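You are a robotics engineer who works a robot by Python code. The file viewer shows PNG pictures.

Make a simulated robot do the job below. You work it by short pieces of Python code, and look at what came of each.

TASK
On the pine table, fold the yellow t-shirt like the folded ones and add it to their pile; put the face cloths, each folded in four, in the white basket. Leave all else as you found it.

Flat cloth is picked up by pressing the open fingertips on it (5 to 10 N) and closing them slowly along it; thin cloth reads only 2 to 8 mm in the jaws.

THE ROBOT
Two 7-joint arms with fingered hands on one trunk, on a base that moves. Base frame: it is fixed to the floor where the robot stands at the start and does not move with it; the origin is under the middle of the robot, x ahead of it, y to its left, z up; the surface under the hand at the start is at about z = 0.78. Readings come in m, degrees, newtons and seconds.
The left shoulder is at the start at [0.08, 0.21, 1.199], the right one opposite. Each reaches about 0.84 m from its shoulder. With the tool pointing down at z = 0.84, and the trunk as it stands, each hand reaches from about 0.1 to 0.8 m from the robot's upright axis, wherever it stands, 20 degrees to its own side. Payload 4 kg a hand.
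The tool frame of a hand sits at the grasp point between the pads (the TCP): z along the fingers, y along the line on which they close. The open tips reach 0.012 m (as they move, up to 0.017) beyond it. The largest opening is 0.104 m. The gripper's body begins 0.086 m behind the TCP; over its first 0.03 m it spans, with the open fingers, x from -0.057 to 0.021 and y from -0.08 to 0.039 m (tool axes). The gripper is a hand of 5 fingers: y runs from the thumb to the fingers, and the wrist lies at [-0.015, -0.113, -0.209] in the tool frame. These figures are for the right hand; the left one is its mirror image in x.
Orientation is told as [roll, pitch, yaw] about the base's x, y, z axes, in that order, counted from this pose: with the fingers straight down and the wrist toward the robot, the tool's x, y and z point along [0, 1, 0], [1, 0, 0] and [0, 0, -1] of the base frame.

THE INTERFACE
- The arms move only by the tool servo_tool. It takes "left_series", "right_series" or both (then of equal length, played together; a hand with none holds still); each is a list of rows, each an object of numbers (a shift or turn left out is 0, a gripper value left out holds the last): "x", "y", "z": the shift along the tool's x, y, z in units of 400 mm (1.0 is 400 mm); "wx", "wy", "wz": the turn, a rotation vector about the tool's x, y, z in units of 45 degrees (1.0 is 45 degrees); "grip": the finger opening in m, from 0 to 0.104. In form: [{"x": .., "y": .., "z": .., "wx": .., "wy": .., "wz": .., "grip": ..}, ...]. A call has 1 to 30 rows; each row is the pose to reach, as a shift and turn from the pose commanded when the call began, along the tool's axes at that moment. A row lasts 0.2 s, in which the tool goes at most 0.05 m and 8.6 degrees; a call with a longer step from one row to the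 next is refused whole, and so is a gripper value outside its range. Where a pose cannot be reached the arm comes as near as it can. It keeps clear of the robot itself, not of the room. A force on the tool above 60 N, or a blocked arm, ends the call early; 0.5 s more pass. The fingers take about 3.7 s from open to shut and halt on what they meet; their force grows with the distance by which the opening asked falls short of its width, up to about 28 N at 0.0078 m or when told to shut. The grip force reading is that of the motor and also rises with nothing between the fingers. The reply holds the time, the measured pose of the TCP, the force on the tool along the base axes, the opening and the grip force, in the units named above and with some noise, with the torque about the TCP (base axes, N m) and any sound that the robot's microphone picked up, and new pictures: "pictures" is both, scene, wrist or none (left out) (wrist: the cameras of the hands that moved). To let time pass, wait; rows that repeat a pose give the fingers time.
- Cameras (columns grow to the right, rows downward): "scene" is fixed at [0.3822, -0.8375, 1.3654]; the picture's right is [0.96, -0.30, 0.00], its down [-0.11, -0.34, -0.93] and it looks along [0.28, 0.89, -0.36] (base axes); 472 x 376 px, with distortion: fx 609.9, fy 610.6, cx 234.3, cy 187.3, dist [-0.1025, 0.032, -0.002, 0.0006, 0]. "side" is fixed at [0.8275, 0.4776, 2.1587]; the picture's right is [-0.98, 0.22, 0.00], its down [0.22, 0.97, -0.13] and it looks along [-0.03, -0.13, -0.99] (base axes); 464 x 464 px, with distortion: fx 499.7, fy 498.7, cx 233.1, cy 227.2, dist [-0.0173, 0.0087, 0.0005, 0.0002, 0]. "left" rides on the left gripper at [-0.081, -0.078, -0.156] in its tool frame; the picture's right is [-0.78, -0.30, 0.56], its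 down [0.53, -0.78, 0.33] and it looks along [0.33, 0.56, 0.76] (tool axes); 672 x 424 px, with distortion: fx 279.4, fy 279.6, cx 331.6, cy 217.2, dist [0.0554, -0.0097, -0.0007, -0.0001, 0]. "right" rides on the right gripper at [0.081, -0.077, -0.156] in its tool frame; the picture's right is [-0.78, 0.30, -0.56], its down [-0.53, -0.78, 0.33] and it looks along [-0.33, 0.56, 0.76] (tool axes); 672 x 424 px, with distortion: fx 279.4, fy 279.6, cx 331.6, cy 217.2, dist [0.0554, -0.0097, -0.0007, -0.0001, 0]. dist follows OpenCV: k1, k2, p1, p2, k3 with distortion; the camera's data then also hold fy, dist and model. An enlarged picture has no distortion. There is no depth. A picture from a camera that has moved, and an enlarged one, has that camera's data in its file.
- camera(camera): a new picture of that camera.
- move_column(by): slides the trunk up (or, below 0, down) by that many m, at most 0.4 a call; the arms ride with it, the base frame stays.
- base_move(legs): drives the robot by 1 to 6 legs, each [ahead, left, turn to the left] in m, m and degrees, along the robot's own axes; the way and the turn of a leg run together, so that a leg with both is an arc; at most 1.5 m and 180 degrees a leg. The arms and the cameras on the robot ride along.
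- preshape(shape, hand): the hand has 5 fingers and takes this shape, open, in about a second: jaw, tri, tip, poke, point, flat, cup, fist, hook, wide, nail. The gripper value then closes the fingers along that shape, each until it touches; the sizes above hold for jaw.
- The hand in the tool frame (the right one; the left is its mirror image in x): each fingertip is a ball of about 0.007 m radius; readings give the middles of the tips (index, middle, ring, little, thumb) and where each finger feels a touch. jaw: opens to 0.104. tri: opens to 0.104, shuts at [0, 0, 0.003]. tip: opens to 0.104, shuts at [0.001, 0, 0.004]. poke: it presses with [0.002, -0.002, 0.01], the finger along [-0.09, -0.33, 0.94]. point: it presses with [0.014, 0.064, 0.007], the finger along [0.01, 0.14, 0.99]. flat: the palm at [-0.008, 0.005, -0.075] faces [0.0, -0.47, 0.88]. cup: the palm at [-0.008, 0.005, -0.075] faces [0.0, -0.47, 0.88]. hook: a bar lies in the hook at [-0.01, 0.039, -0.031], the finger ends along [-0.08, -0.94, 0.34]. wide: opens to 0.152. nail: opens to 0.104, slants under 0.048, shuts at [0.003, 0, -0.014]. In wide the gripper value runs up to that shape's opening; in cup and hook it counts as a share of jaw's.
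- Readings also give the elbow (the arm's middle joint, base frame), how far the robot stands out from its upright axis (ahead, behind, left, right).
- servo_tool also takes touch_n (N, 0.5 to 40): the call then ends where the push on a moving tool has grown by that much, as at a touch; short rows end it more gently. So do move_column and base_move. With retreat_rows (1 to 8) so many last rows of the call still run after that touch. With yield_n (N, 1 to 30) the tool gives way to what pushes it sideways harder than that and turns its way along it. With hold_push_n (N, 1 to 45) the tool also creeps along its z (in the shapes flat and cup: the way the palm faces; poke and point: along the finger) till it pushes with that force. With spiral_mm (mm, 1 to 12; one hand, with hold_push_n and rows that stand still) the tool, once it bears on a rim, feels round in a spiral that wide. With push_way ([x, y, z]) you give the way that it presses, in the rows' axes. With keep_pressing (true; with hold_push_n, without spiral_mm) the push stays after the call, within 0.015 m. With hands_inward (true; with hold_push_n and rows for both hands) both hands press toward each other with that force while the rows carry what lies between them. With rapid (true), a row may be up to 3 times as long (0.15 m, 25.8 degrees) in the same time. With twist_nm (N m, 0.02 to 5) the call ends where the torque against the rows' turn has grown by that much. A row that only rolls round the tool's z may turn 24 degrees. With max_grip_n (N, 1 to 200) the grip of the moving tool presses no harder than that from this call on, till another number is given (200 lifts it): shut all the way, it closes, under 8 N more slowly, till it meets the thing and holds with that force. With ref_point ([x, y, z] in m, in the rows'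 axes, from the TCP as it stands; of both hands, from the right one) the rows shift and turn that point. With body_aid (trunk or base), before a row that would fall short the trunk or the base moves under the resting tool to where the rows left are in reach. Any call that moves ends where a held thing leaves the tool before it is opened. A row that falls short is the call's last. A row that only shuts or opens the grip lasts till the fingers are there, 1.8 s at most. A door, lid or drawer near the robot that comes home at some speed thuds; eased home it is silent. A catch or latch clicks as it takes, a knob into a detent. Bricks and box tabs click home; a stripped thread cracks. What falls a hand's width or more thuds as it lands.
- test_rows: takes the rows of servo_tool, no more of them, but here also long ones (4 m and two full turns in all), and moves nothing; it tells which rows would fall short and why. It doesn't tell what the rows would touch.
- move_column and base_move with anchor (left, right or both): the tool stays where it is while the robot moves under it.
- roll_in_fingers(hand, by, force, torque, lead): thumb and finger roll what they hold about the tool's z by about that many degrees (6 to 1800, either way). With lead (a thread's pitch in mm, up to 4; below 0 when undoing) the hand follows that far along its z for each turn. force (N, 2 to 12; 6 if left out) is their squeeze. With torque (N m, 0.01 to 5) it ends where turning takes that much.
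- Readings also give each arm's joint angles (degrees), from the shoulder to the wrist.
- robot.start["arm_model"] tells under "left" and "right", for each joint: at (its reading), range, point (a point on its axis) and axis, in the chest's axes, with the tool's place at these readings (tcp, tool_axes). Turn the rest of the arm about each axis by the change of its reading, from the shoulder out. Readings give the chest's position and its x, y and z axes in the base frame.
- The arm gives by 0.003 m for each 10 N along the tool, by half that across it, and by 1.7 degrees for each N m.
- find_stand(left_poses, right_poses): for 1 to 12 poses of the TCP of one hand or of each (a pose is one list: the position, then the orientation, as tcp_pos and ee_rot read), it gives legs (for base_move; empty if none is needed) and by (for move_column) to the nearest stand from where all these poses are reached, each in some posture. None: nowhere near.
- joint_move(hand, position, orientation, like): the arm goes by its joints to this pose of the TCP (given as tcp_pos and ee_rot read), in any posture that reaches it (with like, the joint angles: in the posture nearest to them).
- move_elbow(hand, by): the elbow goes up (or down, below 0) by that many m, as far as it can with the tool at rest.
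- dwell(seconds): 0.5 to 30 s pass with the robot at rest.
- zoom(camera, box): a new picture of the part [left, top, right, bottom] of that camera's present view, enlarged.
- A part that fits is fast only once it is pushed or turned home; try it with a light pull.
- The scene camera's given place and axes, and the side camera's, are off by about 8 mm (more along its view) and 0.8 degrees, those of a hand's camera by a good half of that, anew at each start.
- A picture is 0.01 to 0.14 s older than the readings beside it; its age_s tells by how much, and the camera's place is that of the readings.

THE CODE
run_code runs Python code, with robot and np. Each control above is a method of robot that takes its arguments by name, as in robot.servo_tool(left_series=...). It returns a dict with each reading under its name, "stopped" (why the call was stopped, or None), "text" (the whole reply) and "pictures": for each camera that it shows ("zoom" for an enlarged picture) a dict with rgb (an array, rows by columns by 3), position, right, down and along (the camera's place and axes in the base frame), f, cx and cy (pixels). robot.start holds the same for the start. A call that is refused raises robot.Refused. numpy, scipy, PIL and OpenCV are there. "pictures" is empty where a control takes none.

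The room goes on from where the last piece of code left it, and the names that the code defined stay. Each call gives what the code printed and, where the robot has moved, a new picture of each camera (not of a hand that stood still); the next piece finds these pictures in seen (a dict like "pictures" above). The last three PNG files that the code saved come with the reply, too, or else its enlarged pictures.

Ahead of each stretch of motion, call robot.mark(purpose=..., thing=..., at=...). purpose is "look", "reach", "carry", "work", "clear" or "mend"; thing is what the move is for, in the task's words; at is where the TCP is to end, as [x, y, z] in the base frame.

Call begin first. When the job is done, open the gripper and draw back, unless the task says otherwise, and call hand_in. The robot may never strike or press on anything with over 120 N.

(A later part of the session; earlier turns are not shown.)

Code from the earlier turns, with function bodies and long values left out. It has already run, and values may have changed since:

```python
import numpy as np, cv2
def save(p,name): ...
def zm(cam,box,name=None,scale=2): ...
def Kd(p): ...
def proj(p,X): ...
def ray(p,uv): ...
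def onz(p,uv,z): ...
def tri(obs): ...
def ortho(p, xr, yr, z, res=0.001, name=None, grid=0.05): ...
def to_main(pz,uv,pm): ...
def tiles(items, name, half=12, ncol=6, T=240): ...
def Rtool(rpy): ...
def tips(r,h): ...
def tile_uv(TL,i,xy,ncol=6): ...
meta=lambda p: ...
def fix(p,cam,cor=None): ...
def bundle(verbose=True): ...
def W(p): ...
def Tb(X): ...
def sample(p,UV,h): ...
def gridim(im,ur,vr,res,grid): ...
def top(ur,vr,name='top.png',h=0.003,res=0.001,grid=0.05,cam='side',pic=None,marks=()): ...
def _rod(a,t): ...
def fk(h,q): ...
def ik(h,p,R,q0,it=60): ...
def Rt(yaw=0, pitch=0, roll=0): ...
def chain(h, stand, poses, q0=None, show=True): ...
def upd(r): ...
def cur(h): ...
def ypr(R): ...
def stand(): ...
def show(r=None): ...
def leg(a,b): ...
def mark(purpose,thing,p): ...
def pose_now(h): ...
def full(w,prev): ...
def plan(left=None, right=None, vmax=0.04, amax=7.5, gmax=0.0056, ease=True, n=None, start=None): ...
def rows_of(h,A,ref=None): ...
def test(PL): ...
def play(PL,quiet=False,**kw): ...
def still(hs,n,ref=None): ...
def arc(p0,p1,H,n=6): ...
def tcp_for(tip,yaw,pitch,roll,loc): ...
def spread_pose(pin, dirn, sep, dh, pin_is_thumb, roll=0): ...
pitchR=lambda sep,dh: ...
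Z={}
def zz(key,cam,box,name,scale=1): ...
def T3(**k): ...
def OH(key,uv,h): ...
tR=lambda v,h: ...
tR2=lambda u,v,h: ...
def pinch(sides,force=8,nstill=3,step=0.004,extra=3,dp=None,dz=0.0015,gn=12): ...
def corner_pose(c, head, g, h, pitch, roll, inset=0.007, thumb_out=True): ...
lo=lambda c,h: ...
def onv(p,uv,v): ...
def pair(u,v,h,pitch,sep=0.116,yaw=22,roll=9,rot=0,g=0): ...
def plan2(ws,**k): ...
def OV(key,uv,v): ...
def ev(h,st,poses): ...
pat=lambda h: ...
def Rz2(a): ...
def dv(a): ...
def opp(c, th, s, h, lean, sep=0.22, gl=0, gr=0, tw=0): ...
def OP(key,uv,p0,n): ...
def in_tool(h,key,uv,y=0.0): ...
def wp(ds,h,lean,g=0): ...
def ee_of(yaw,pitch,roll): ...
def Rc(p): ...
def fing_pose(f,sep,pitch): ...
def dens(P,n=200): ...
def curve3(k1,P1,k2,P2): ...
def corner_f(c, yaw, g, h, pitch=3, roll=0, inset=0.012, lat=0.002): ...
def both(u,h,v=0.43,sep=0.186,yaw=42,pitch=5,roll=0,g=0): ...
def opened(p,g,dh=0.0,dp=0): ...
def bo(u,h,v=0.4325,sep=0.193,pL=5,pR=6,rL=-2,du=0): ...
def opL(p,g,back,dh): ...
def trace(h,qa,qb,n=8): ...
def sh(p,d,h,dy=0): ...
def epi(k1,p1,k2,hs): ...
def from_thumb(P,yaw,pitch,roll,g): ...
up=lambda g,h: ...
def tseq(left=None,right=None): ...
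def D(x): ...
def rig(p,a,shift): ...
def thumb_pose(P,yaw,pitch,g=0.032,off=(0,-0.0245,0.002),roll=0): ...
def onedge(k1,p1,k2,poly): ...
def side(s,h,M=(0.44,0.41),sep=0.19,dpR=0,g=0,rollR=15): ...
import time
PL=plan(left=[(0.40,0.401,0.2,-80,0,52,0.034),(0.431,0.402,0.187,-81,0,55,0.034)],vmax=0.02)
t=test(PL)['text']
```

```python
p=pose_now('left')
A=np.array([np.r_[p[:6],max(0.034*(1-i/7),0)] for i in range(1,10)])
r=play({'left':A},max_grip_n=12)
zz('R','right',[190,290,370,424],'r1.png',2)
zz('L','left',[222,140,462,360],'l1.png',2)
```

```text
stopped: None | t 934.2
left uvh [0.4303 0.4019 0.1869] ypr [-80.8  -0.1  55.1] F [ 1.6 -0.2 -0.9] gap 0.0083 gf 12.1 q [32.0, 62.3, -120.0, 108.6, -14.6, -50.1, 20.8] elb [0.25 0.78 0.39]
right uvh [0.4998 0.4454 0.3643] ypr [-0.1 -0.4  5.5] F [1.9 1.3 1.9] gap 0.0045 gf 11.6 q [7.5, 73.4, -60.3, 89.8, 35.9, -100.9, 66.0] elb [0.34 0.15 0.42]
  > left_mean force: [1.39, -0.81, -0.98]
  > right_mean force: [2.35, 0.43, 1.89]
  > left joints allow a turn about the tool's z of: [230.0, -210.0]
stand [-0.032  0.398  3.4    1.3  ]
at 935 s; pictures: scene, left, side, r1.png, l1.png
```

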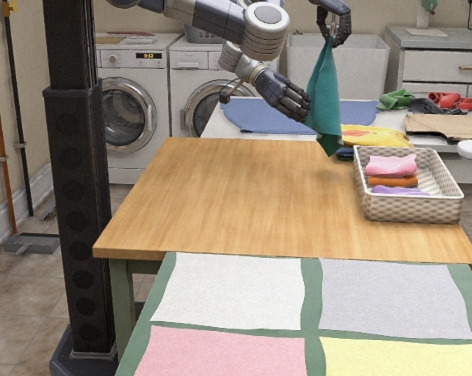

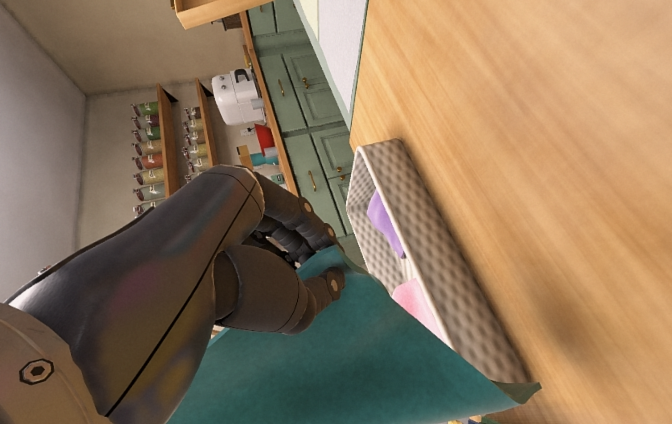

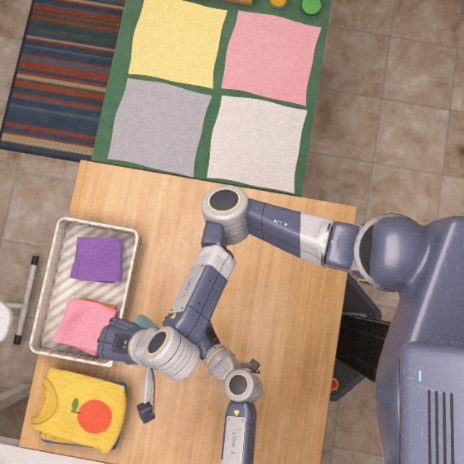

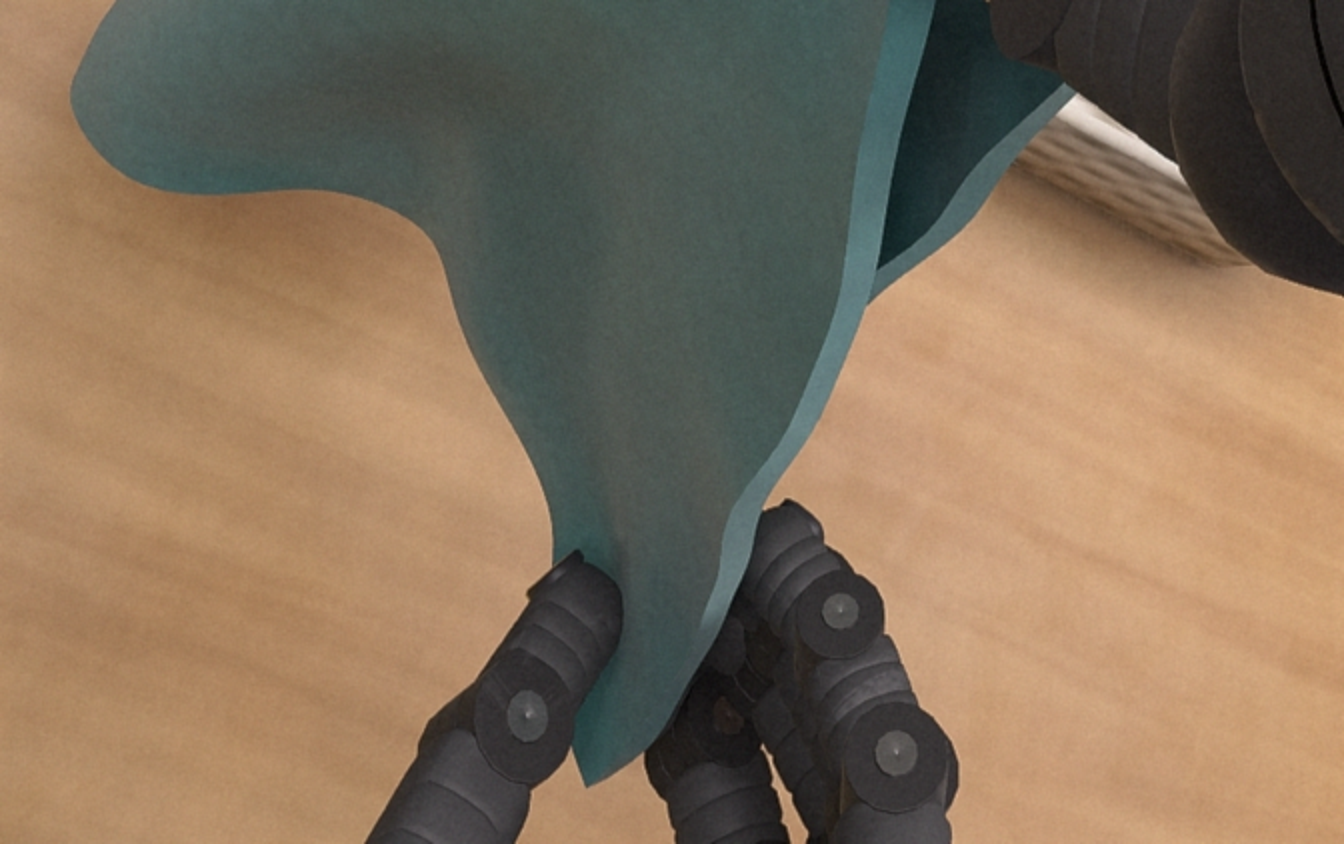

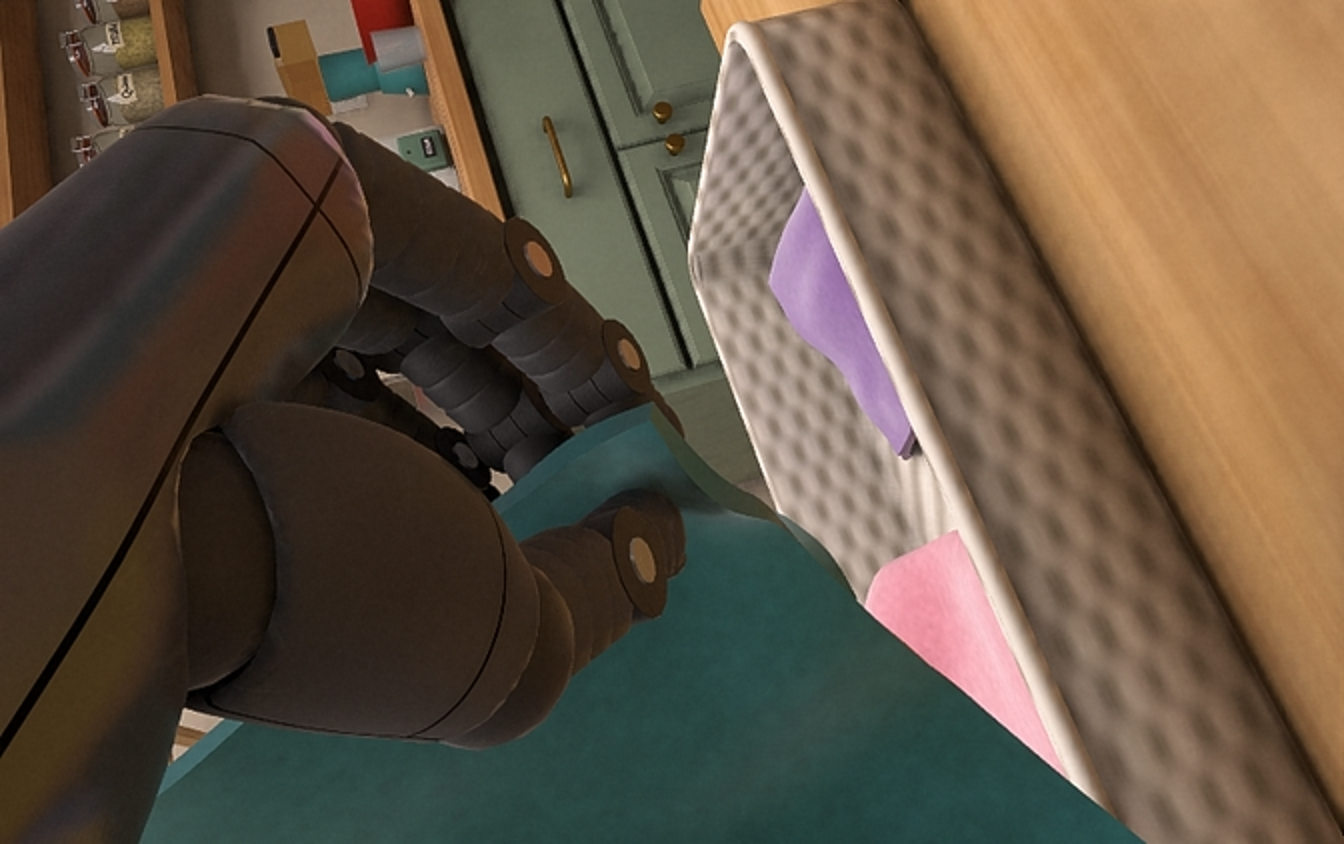

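```python
NH=38
def side(s,h,M=(0.36,0.40),sep=0.203,pL=0,pR=0,rL=0,rR=12,yL=-135,yR=38):
    n=np.array([np.cos(np.radians(NH)),np.sin(np.radians(NH))]); t=np.array([n[1],-n[0]])
    m=np.array(M)+s*n; a=m-t*sep/2; b=m+t*sep/2
    return ((a[0],a[1],h,yL,pL,rL,0),(b[0],b[1],h,yR,pR,rR,0))
mark('work','teal face cloth',side(0,0.275)[1][:3])
ws=[((0.365,0.43,0.225,-103,0,34,0),(0.485,0.39,0.335,15,0,8,0)),side(0,0.275,sep=0.2)]
PL=plan2(ws,vmax=0.025,amax=6)
print(np.linalg.norm(PL['left'][:,:3]-PL['right'][:,:3],axis=1).round(3))
t=test(PL)['text']; assert 'every row' in t
r=play(PL)
time.sleep(2)
zz('S','scene',[220,50,380,220],'s1.png',2)
```

```text
[0.191 0.182 0.176 0.172 0.169 0.168 0.168 0.169 0.172 0.176 0.18  0.186
 0.192 0.197 0.2  ]
rows 15 | every row is in reach
left fingertips at the last pose, as now bent (base frame): [[0.871, 0.655, 1.052], [0.88, 0.64, 1.053], [0.889, 0.626, 1.056], [0.893, 0.61, 1.068], [0.888, 0.656, 1.055]]
right fingertips at the last pose, as now bent (base frame): [[0.946, 0.469, 1.054], [0.95, 0.453, 1.051], [0.95, 0.436, 1.051], [0.957, 0.42, 1.06], [0.934, 0.459, 1.055]]
stopped: None | t 939.3
left uvh [0.2992 0.4786 0.276 ] ypr [-1.351e+02  1.000e-01  0.000e+00] F [ 0.5 -1.2 -0.5] gap 0.008 gf 12.0 q [36.1, 74.0, -83.1, 98.8, 111.0, -89.9, -74.9] elb [0.24 0.81 0.43]
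right uvh [0.4227 0.3204 0.2763] ypr [38.1 -0.1 11.6] F [ 1.1 -0.8  0.3] gap 0.0045 gf 12.1 q [49.6, 48.9, -66.4, 110.2, 58.7, -82.5, 11.3] elb [0.2  0.02 0.32]
  > left joints allow a turn about the tool's z of: [130.0, -200.0]
  > right joints allow a turn about the tool's z of: [150.0, -180.0]
stand [-0.032  0.398  3.4    1.299]
at 942 s; pictures: scene, right, left, side, s1.png
```

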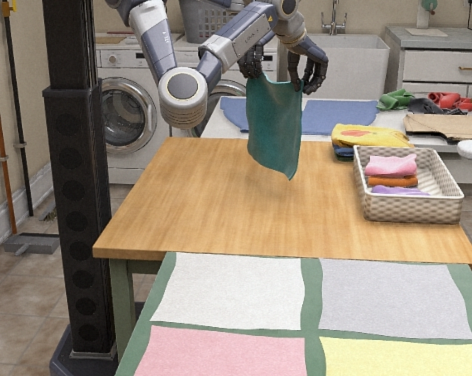

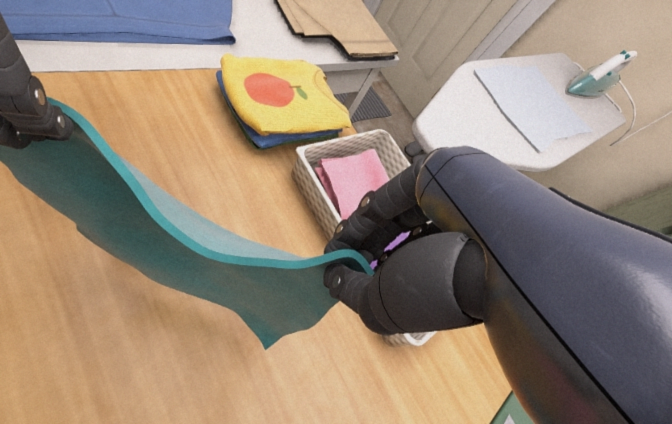

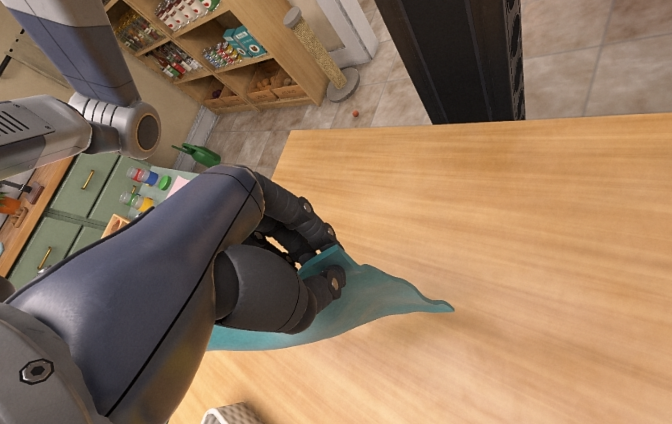

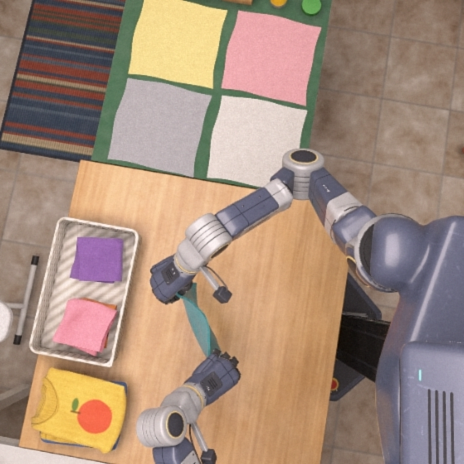

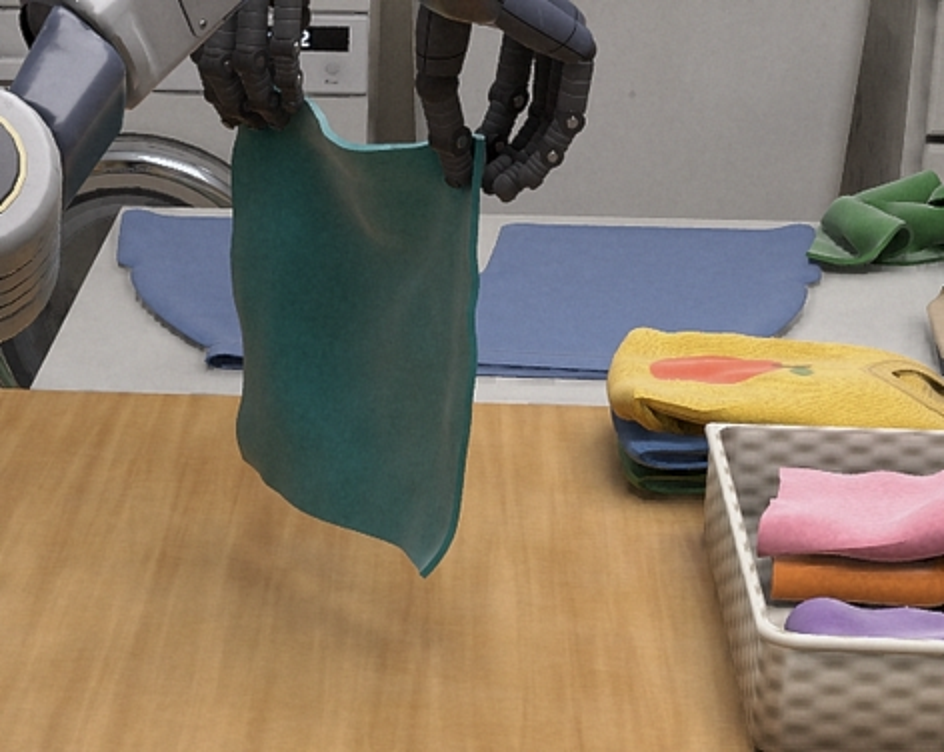

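```python
zz('R','right',[0,80,400,400],'r1.png',2)
zz('L','left',[280,200,480,350],'l1.png',2)
Z['Rf']=(fix(seen['right'],'right'),1); Z['Lf']=(fix(seen['left'],'left'),1)
T3(S=(425,577),Rf=(266,349)); T3(S=(243,457),Rf=(77,229),Lf=(454,309)); T3(S=(480,135),Rf=(373,270))
```

```text
[0.4069 0.29   0.0551] [np.float64(0.0013), np.float64(0.0013)]
[0.2897 0.5075 0.0518] [np.float64(0.0034), np.float64(0.0053), np.float64(0.0027)]
[0.4286 0.3096 0.2977] [np.float64(0.0005), np.float64(0.0005)]
at 942 s; pictures: r1.png, l1.png
```

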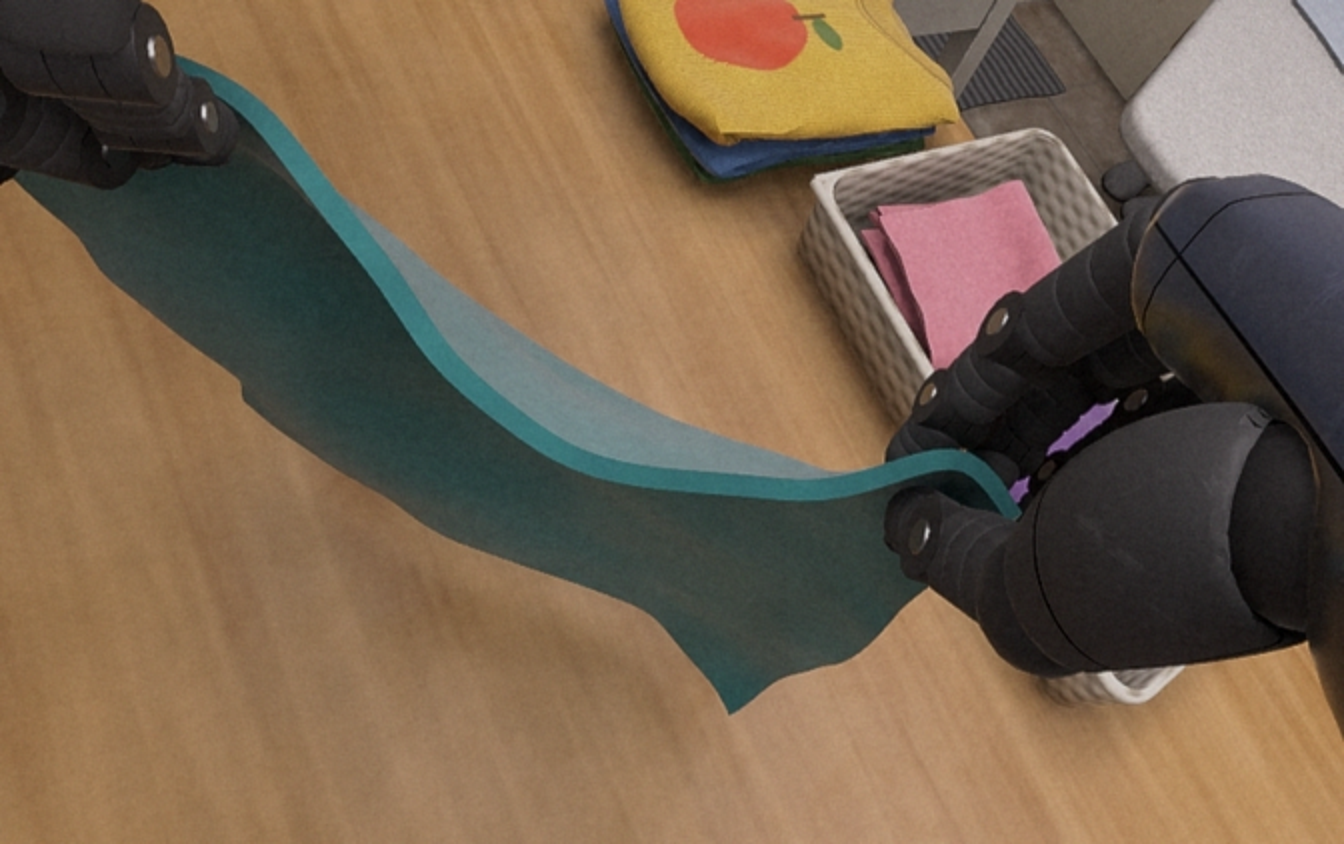

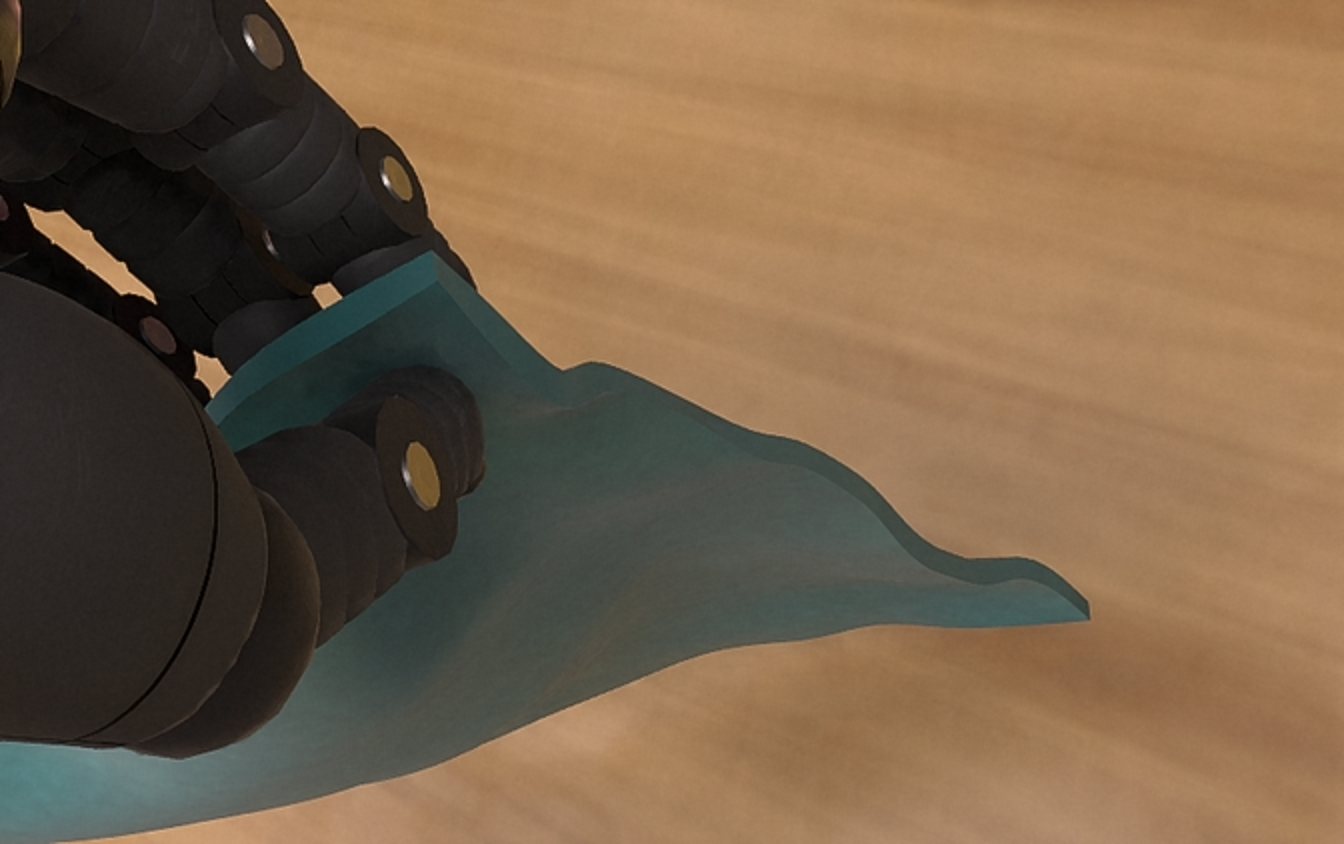

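```python
sp=0.209
ws=[side(-0.002,0.24,sep=sp),side(0.03,0.208,sep=sp),side(0.09,0.172,sep=sp),side(0.15,0.135,sep=sp),side(0.135,0.125,sep=sp,pL=-3,pR=3),side(0.095,0.103,sep=sp,pL=-12,pR=12),side(0.06,0.072,sep=sp,pL=-22,pR=22)]
PL=plan2(ws,vmax=0.022,amax=6)
t=test(PL)['text']; assert 'every row' in t
tseq(left=[w[0] for w in ws]+[side(0.02,0.028,sep=sp,pL=-35,pR=35)[0]],right=[w[1] for w in ws]+[side(0.02,0.028,sep=sp,pL=-35,pR=35)[1]])
mark('work','teal face cloth',ws[-1][1][:3])
r=play(PL)
zz('S','scene',[225,120,355,215],'s1.png',2)
top((0.22,0.58),(0.24,0.64),'t.png',res=0.0005,grid=0.02,h=0.004)
```

```text
rows 18 | every row is in reach
left fingertips at the last pose, as now bent (base frame): [[0.929, 0.678, 0.843], [0.939, 0.662, 0.846], [0.946, 0.648, 0.85], [0.946, 0.631, 0.86], [0.943, 0.678, 0.852]]
right fingertips at the last pose, as now bent (base frame): [[1.005, 0.482, 0.853], [1.009, 0.466, 0.85], [1.01, 0.45, 0.848], [1.014, 0.433, 0.857], [0.993, 0.473, 0.849]]
every row is in reach
left fingertips at the last pose, as now bent (base frame): [[0.892, 0.668, 0.797], [0.901, 0.652, 0.8], [0.908, 0.638, 0.804], [0.906, 0.619, 0.812], [0.904, 0.668, 0.809]]
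right fingertips at the last pose, as now bent (base frame): [[0.966, 0.472, 0.811], [0.97, 0.455, 0.808], [0.972, 0.439, 0.806], [0.974, 0.422, 0.814], [0.955, 0.463, 0.804]]
stopped: None | t 946.5
left uvh [0.3423 0.5197 0.0718] ypr [-1.349e+02 -2.190e+01 -1.000e-01] F [2.5 1.6 0.3] gap 0.0077 gf 12.3 q [34.0, 61.5, -106.9, 87.7, 76.4, -71.0, -80.6] elb [0.23 0.79 0.38]
right uvh [0.471  0.3543 0.0718] ypr [38.  21.9 12.1] F [ 0.9 -0.7  1.9] gap 0.0045 gf 12.3 q [67.4, 16.3, -82.4, 81.1, 65.1, -38.8, -46.6] elb [0.08 0.11 0.23]
  > left joints allow a turn about the tool's z of: [150.0, -300.0]
  > right joints allow a turn about the tool's z of: [110.0, -160.0]
stand [-0.032  0.398  3.4    1.3  ]
at 947 s; pictures: scene, right, left, side, s1.png, t.png
```

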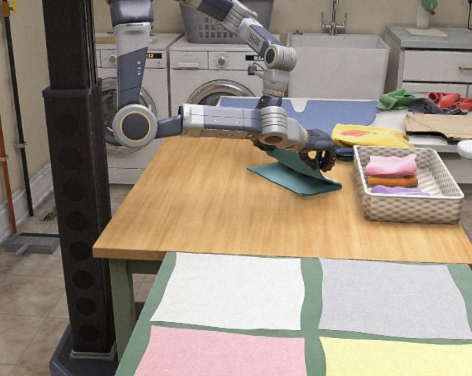

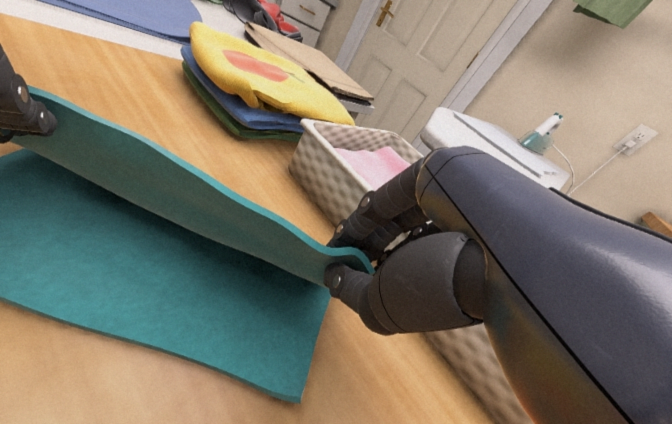

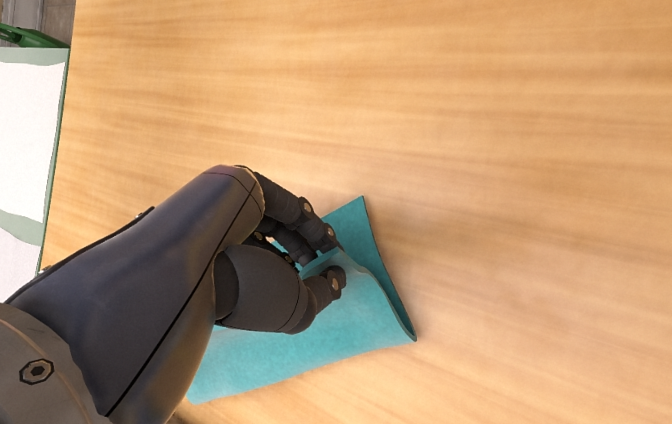

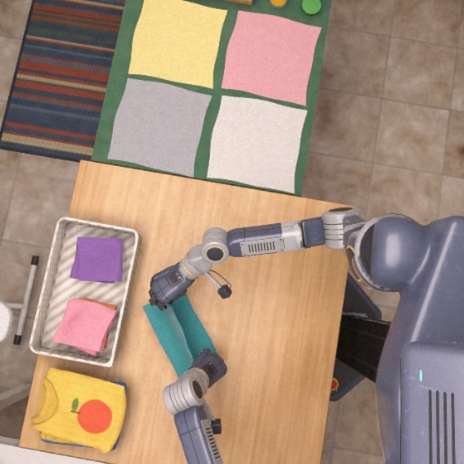

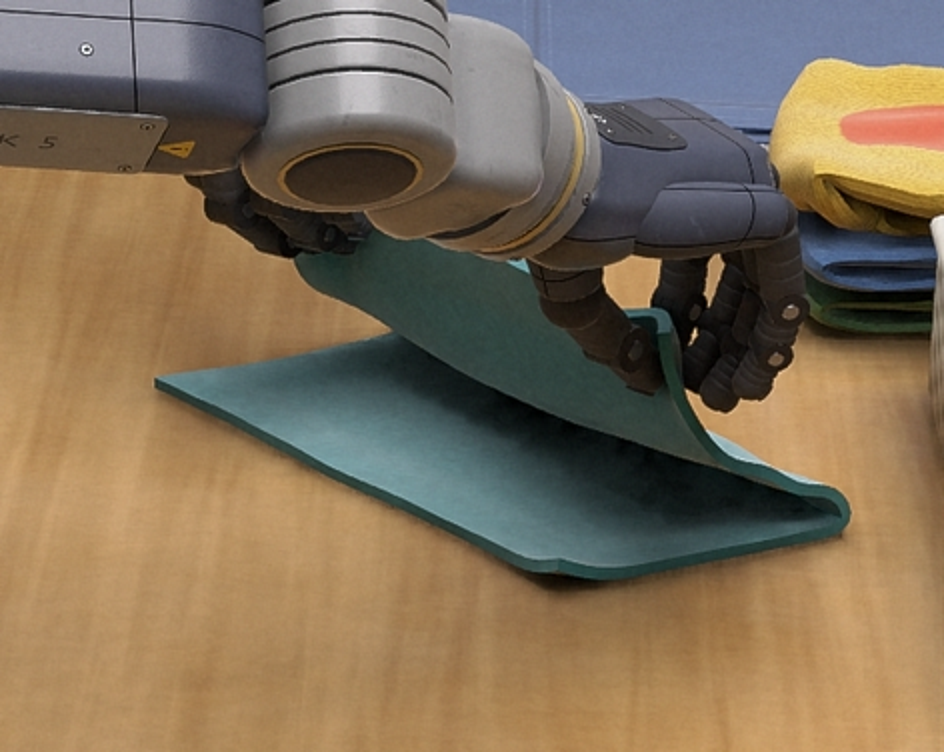

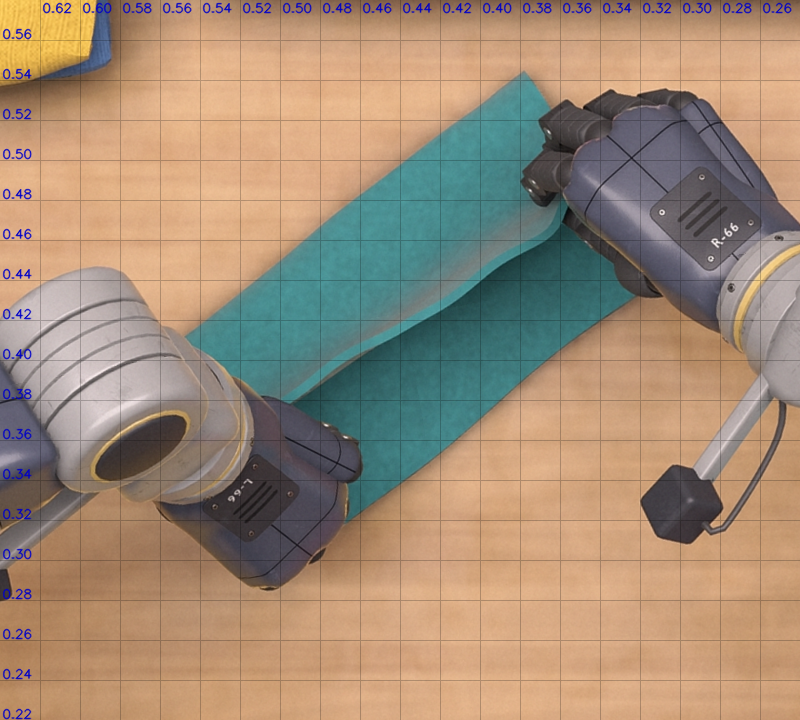

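```python
Z['Rf']=(fix(seen['right'],'right'),1); Z['Lf']=(fix(seen['left'],'left'),1)
Dc=T3(S=(559,560),Rf=(301,401)); Cc=T3(S=(155,379),Lf=(363,196))
Bh=T3(S=(668,333),Rf=(373,272))
print(OH('S',(848,510),0.008),OH('Lf',(415,338),0.008))
n_=np.array([np.cos(np.radians(NH)),np.sin(np.radians(NH))]); t_=np.array([n_[1],-n_[0]]); M0=np.array([0.36,0.40])
for nm,P in (('D',Dc),('C',Cc),('Bh',Bh),('R',pose_now('right')),('L',pose_now('left')),('spR',OH('S',(848,510),0.008)),('spL',OH('Lf',(415,338),0.008))):
    print(nm,round((P[:2]-M0)@n_,4),round((P[:2]-M0)@t_,4),round(P[2],4))
p=pose_now('right'); print((Rt(*p[3:6]).T@(Bh-p[:3])).round(4))
zz('L','left',[280,170,480,360],'l1.png',2)
zz('R','right',[240,200,440,424],'r1.png',2)
```

```text
[0.4394 0.3127 0.0138] [np.float64(0.0009), np.float64(0.0009)]
[0.286  0.5077 0.005 ] [np.float64(0.0008), np.float64(0.0008)]
[0.4742 0.3388 0.0887] [np.float64(0.0002), np.float64(0.0002)]
[0.54398278 0.3859418  0.008     ] [0.38708113 0.57606662 0.008     ]
D 0.0088 0.1177 0.0138
C 0.008 -0.1304 0.005
Bh 0.0523 0.1186 0.0887
R 0.0594 0.1043 0.0718
L 0.0597 -0.1052 0.0718
spR 0.1363 0.1243 0.008
spL 0.1297 -0.1221 0.008
[-0.0101 -0.0002 -0.0209]
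at 947 s; pictures: l1.png, r1.png
```

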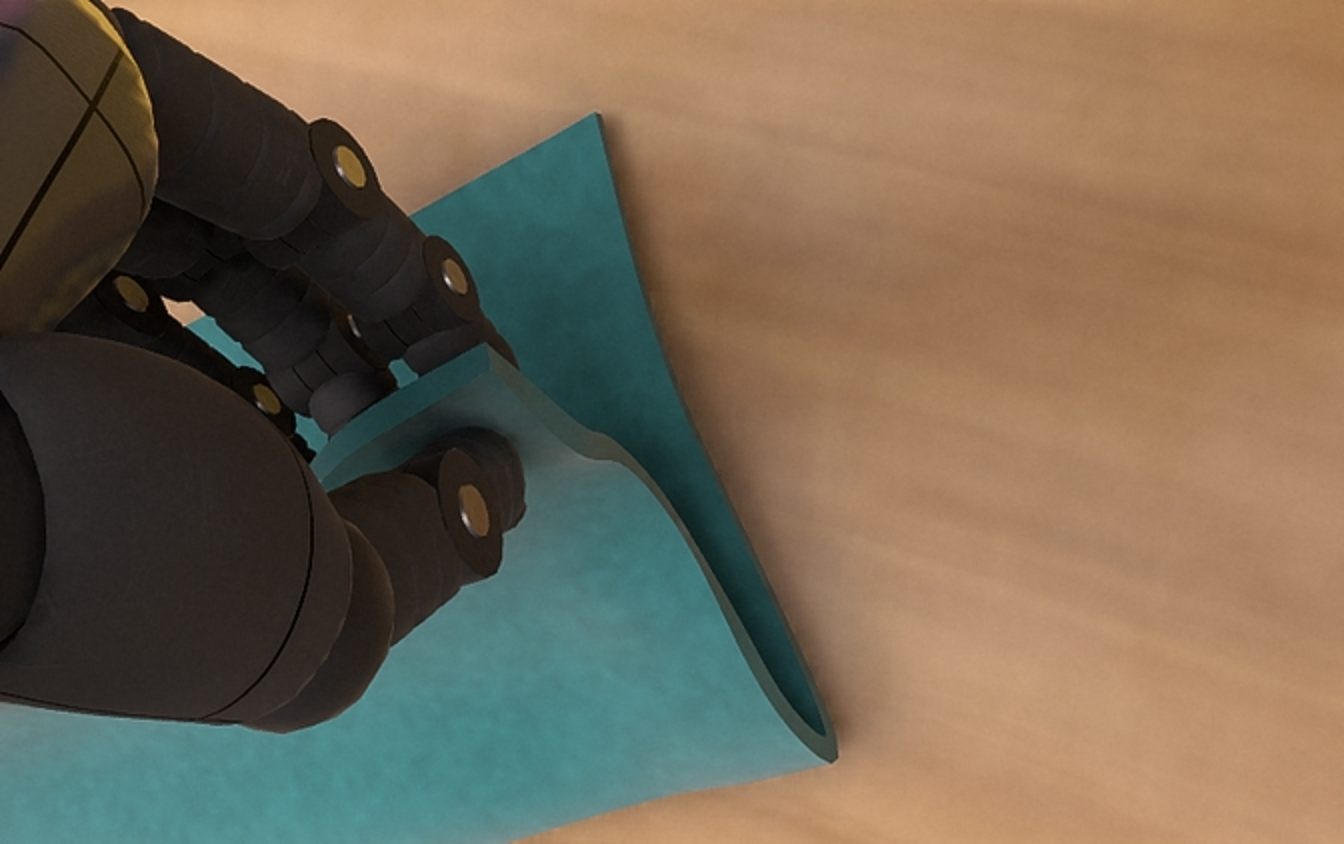

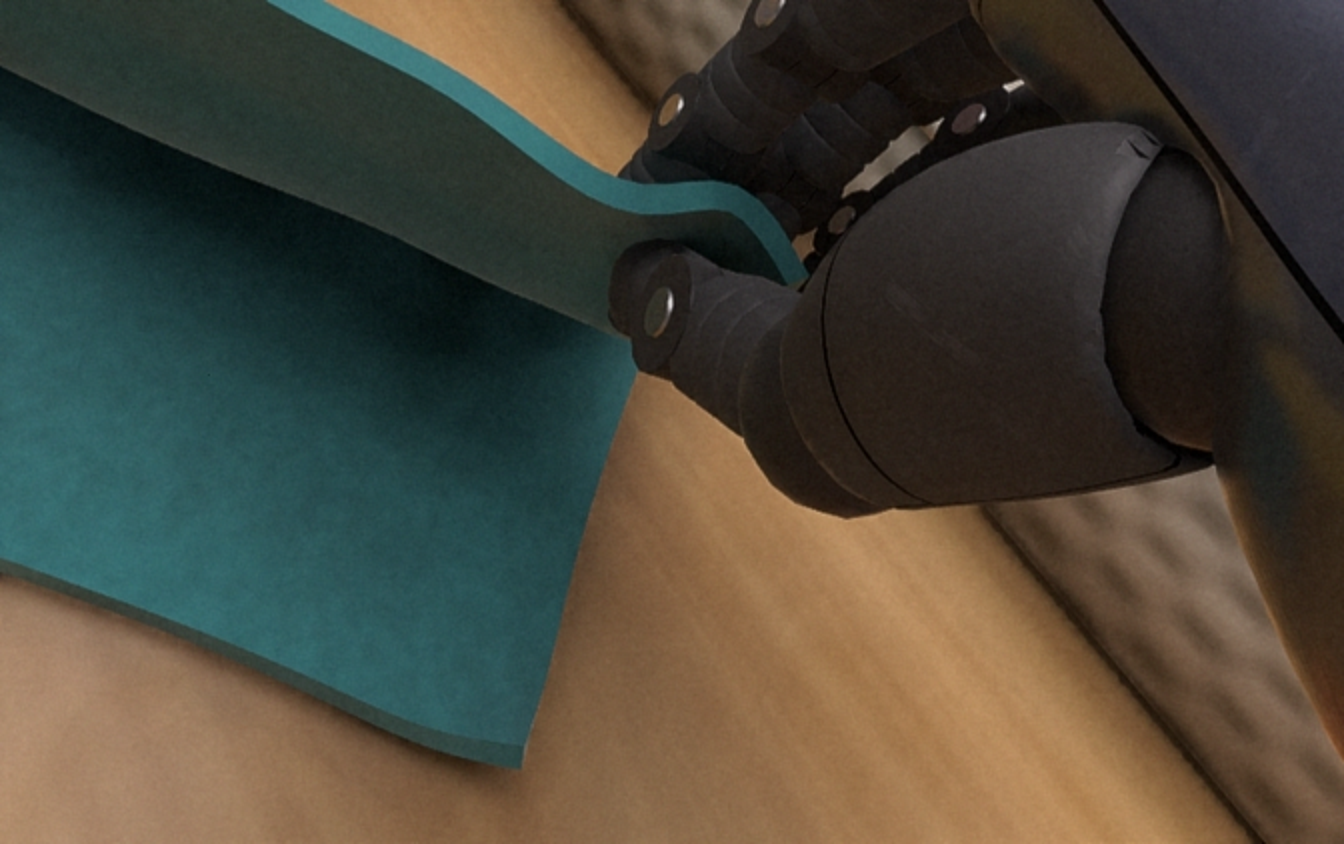

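```python
M1=tuple(M0-0.003*t_)
def sg(s,h,pL,pR,g,sep=0.209,rR=10):
    a,b=side(s,h,M=M1,sep=sep,pL=pL,pR=pR,rR=rR); return (a[:6]+(g,),b[:6]+(g,))
ws=[sg(0.043,0.048,-26,28,0),sg(0.033,0.028,-28,32,0)]
mark('work','teal face cloth',ws[-1][1][:3])
PL=plan2(ws,vmax=0.016,amax=6)
t=test(PL)['text']; assert 'every row' in t
r=play(PL)
zz('S','scene',[225,120,355,215],'s1.png',2)
zz('L','left',[250,190,450,360],'l1.png',2)
zz('R','right',[240,200,440,400],'r1.png',2)
```

```text
rows 6 | every row is in reach
left fingertips at the last pose, as now bent (base frame): [[0.904, 0.674, 0.799], [0.913, 0.658, 0.801], [0.92, 0.643, 0.805], [0.919, 0.625, 0.814], [0.918, 0.674, 0.809]]
right fingertips at the last pose, as now bent (base frame): [[0.979, 0.478, 0.811], [0.983, 0.461, 0.808], [0.984, 0.445, 0.806], [0.986, 0.428, 0.815], [0.968, 0.469, 0.805]]
stopped: None | t 948.4
left uvh [0.3203 0.5057 0.0279] ypr [-135.3  -28.1   -0.2] F [2.1 3.  0.3] gap 0.0077 gf 12.3 q [29.6, 57.4, -113.7, 87.4, 64.8, -65.6, -70.5] elb [0.24 0.76 0.36]
right uvh [0.4491 0.3404 0.028 ] ypr [37.9 31.9 10.2] F [0.4 1.6 1.9] gap 0.0045 gf 11.9 q [97.7, 11.2, -106.5, 72.6, 94.5, -35.7, -87.6] elb [0.03 0.13 0.23]
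  > left joints allow a turn about the tool's z of: [160.0, -280.0]
  > right joints allow a turn about the tool's z of: [20.0, -280.0]
stand [-0.031  0.398  3.4    1.3  ]
at 949 s; pictures: scene, right, left, side, s1.png, l1.png, r1.png
```

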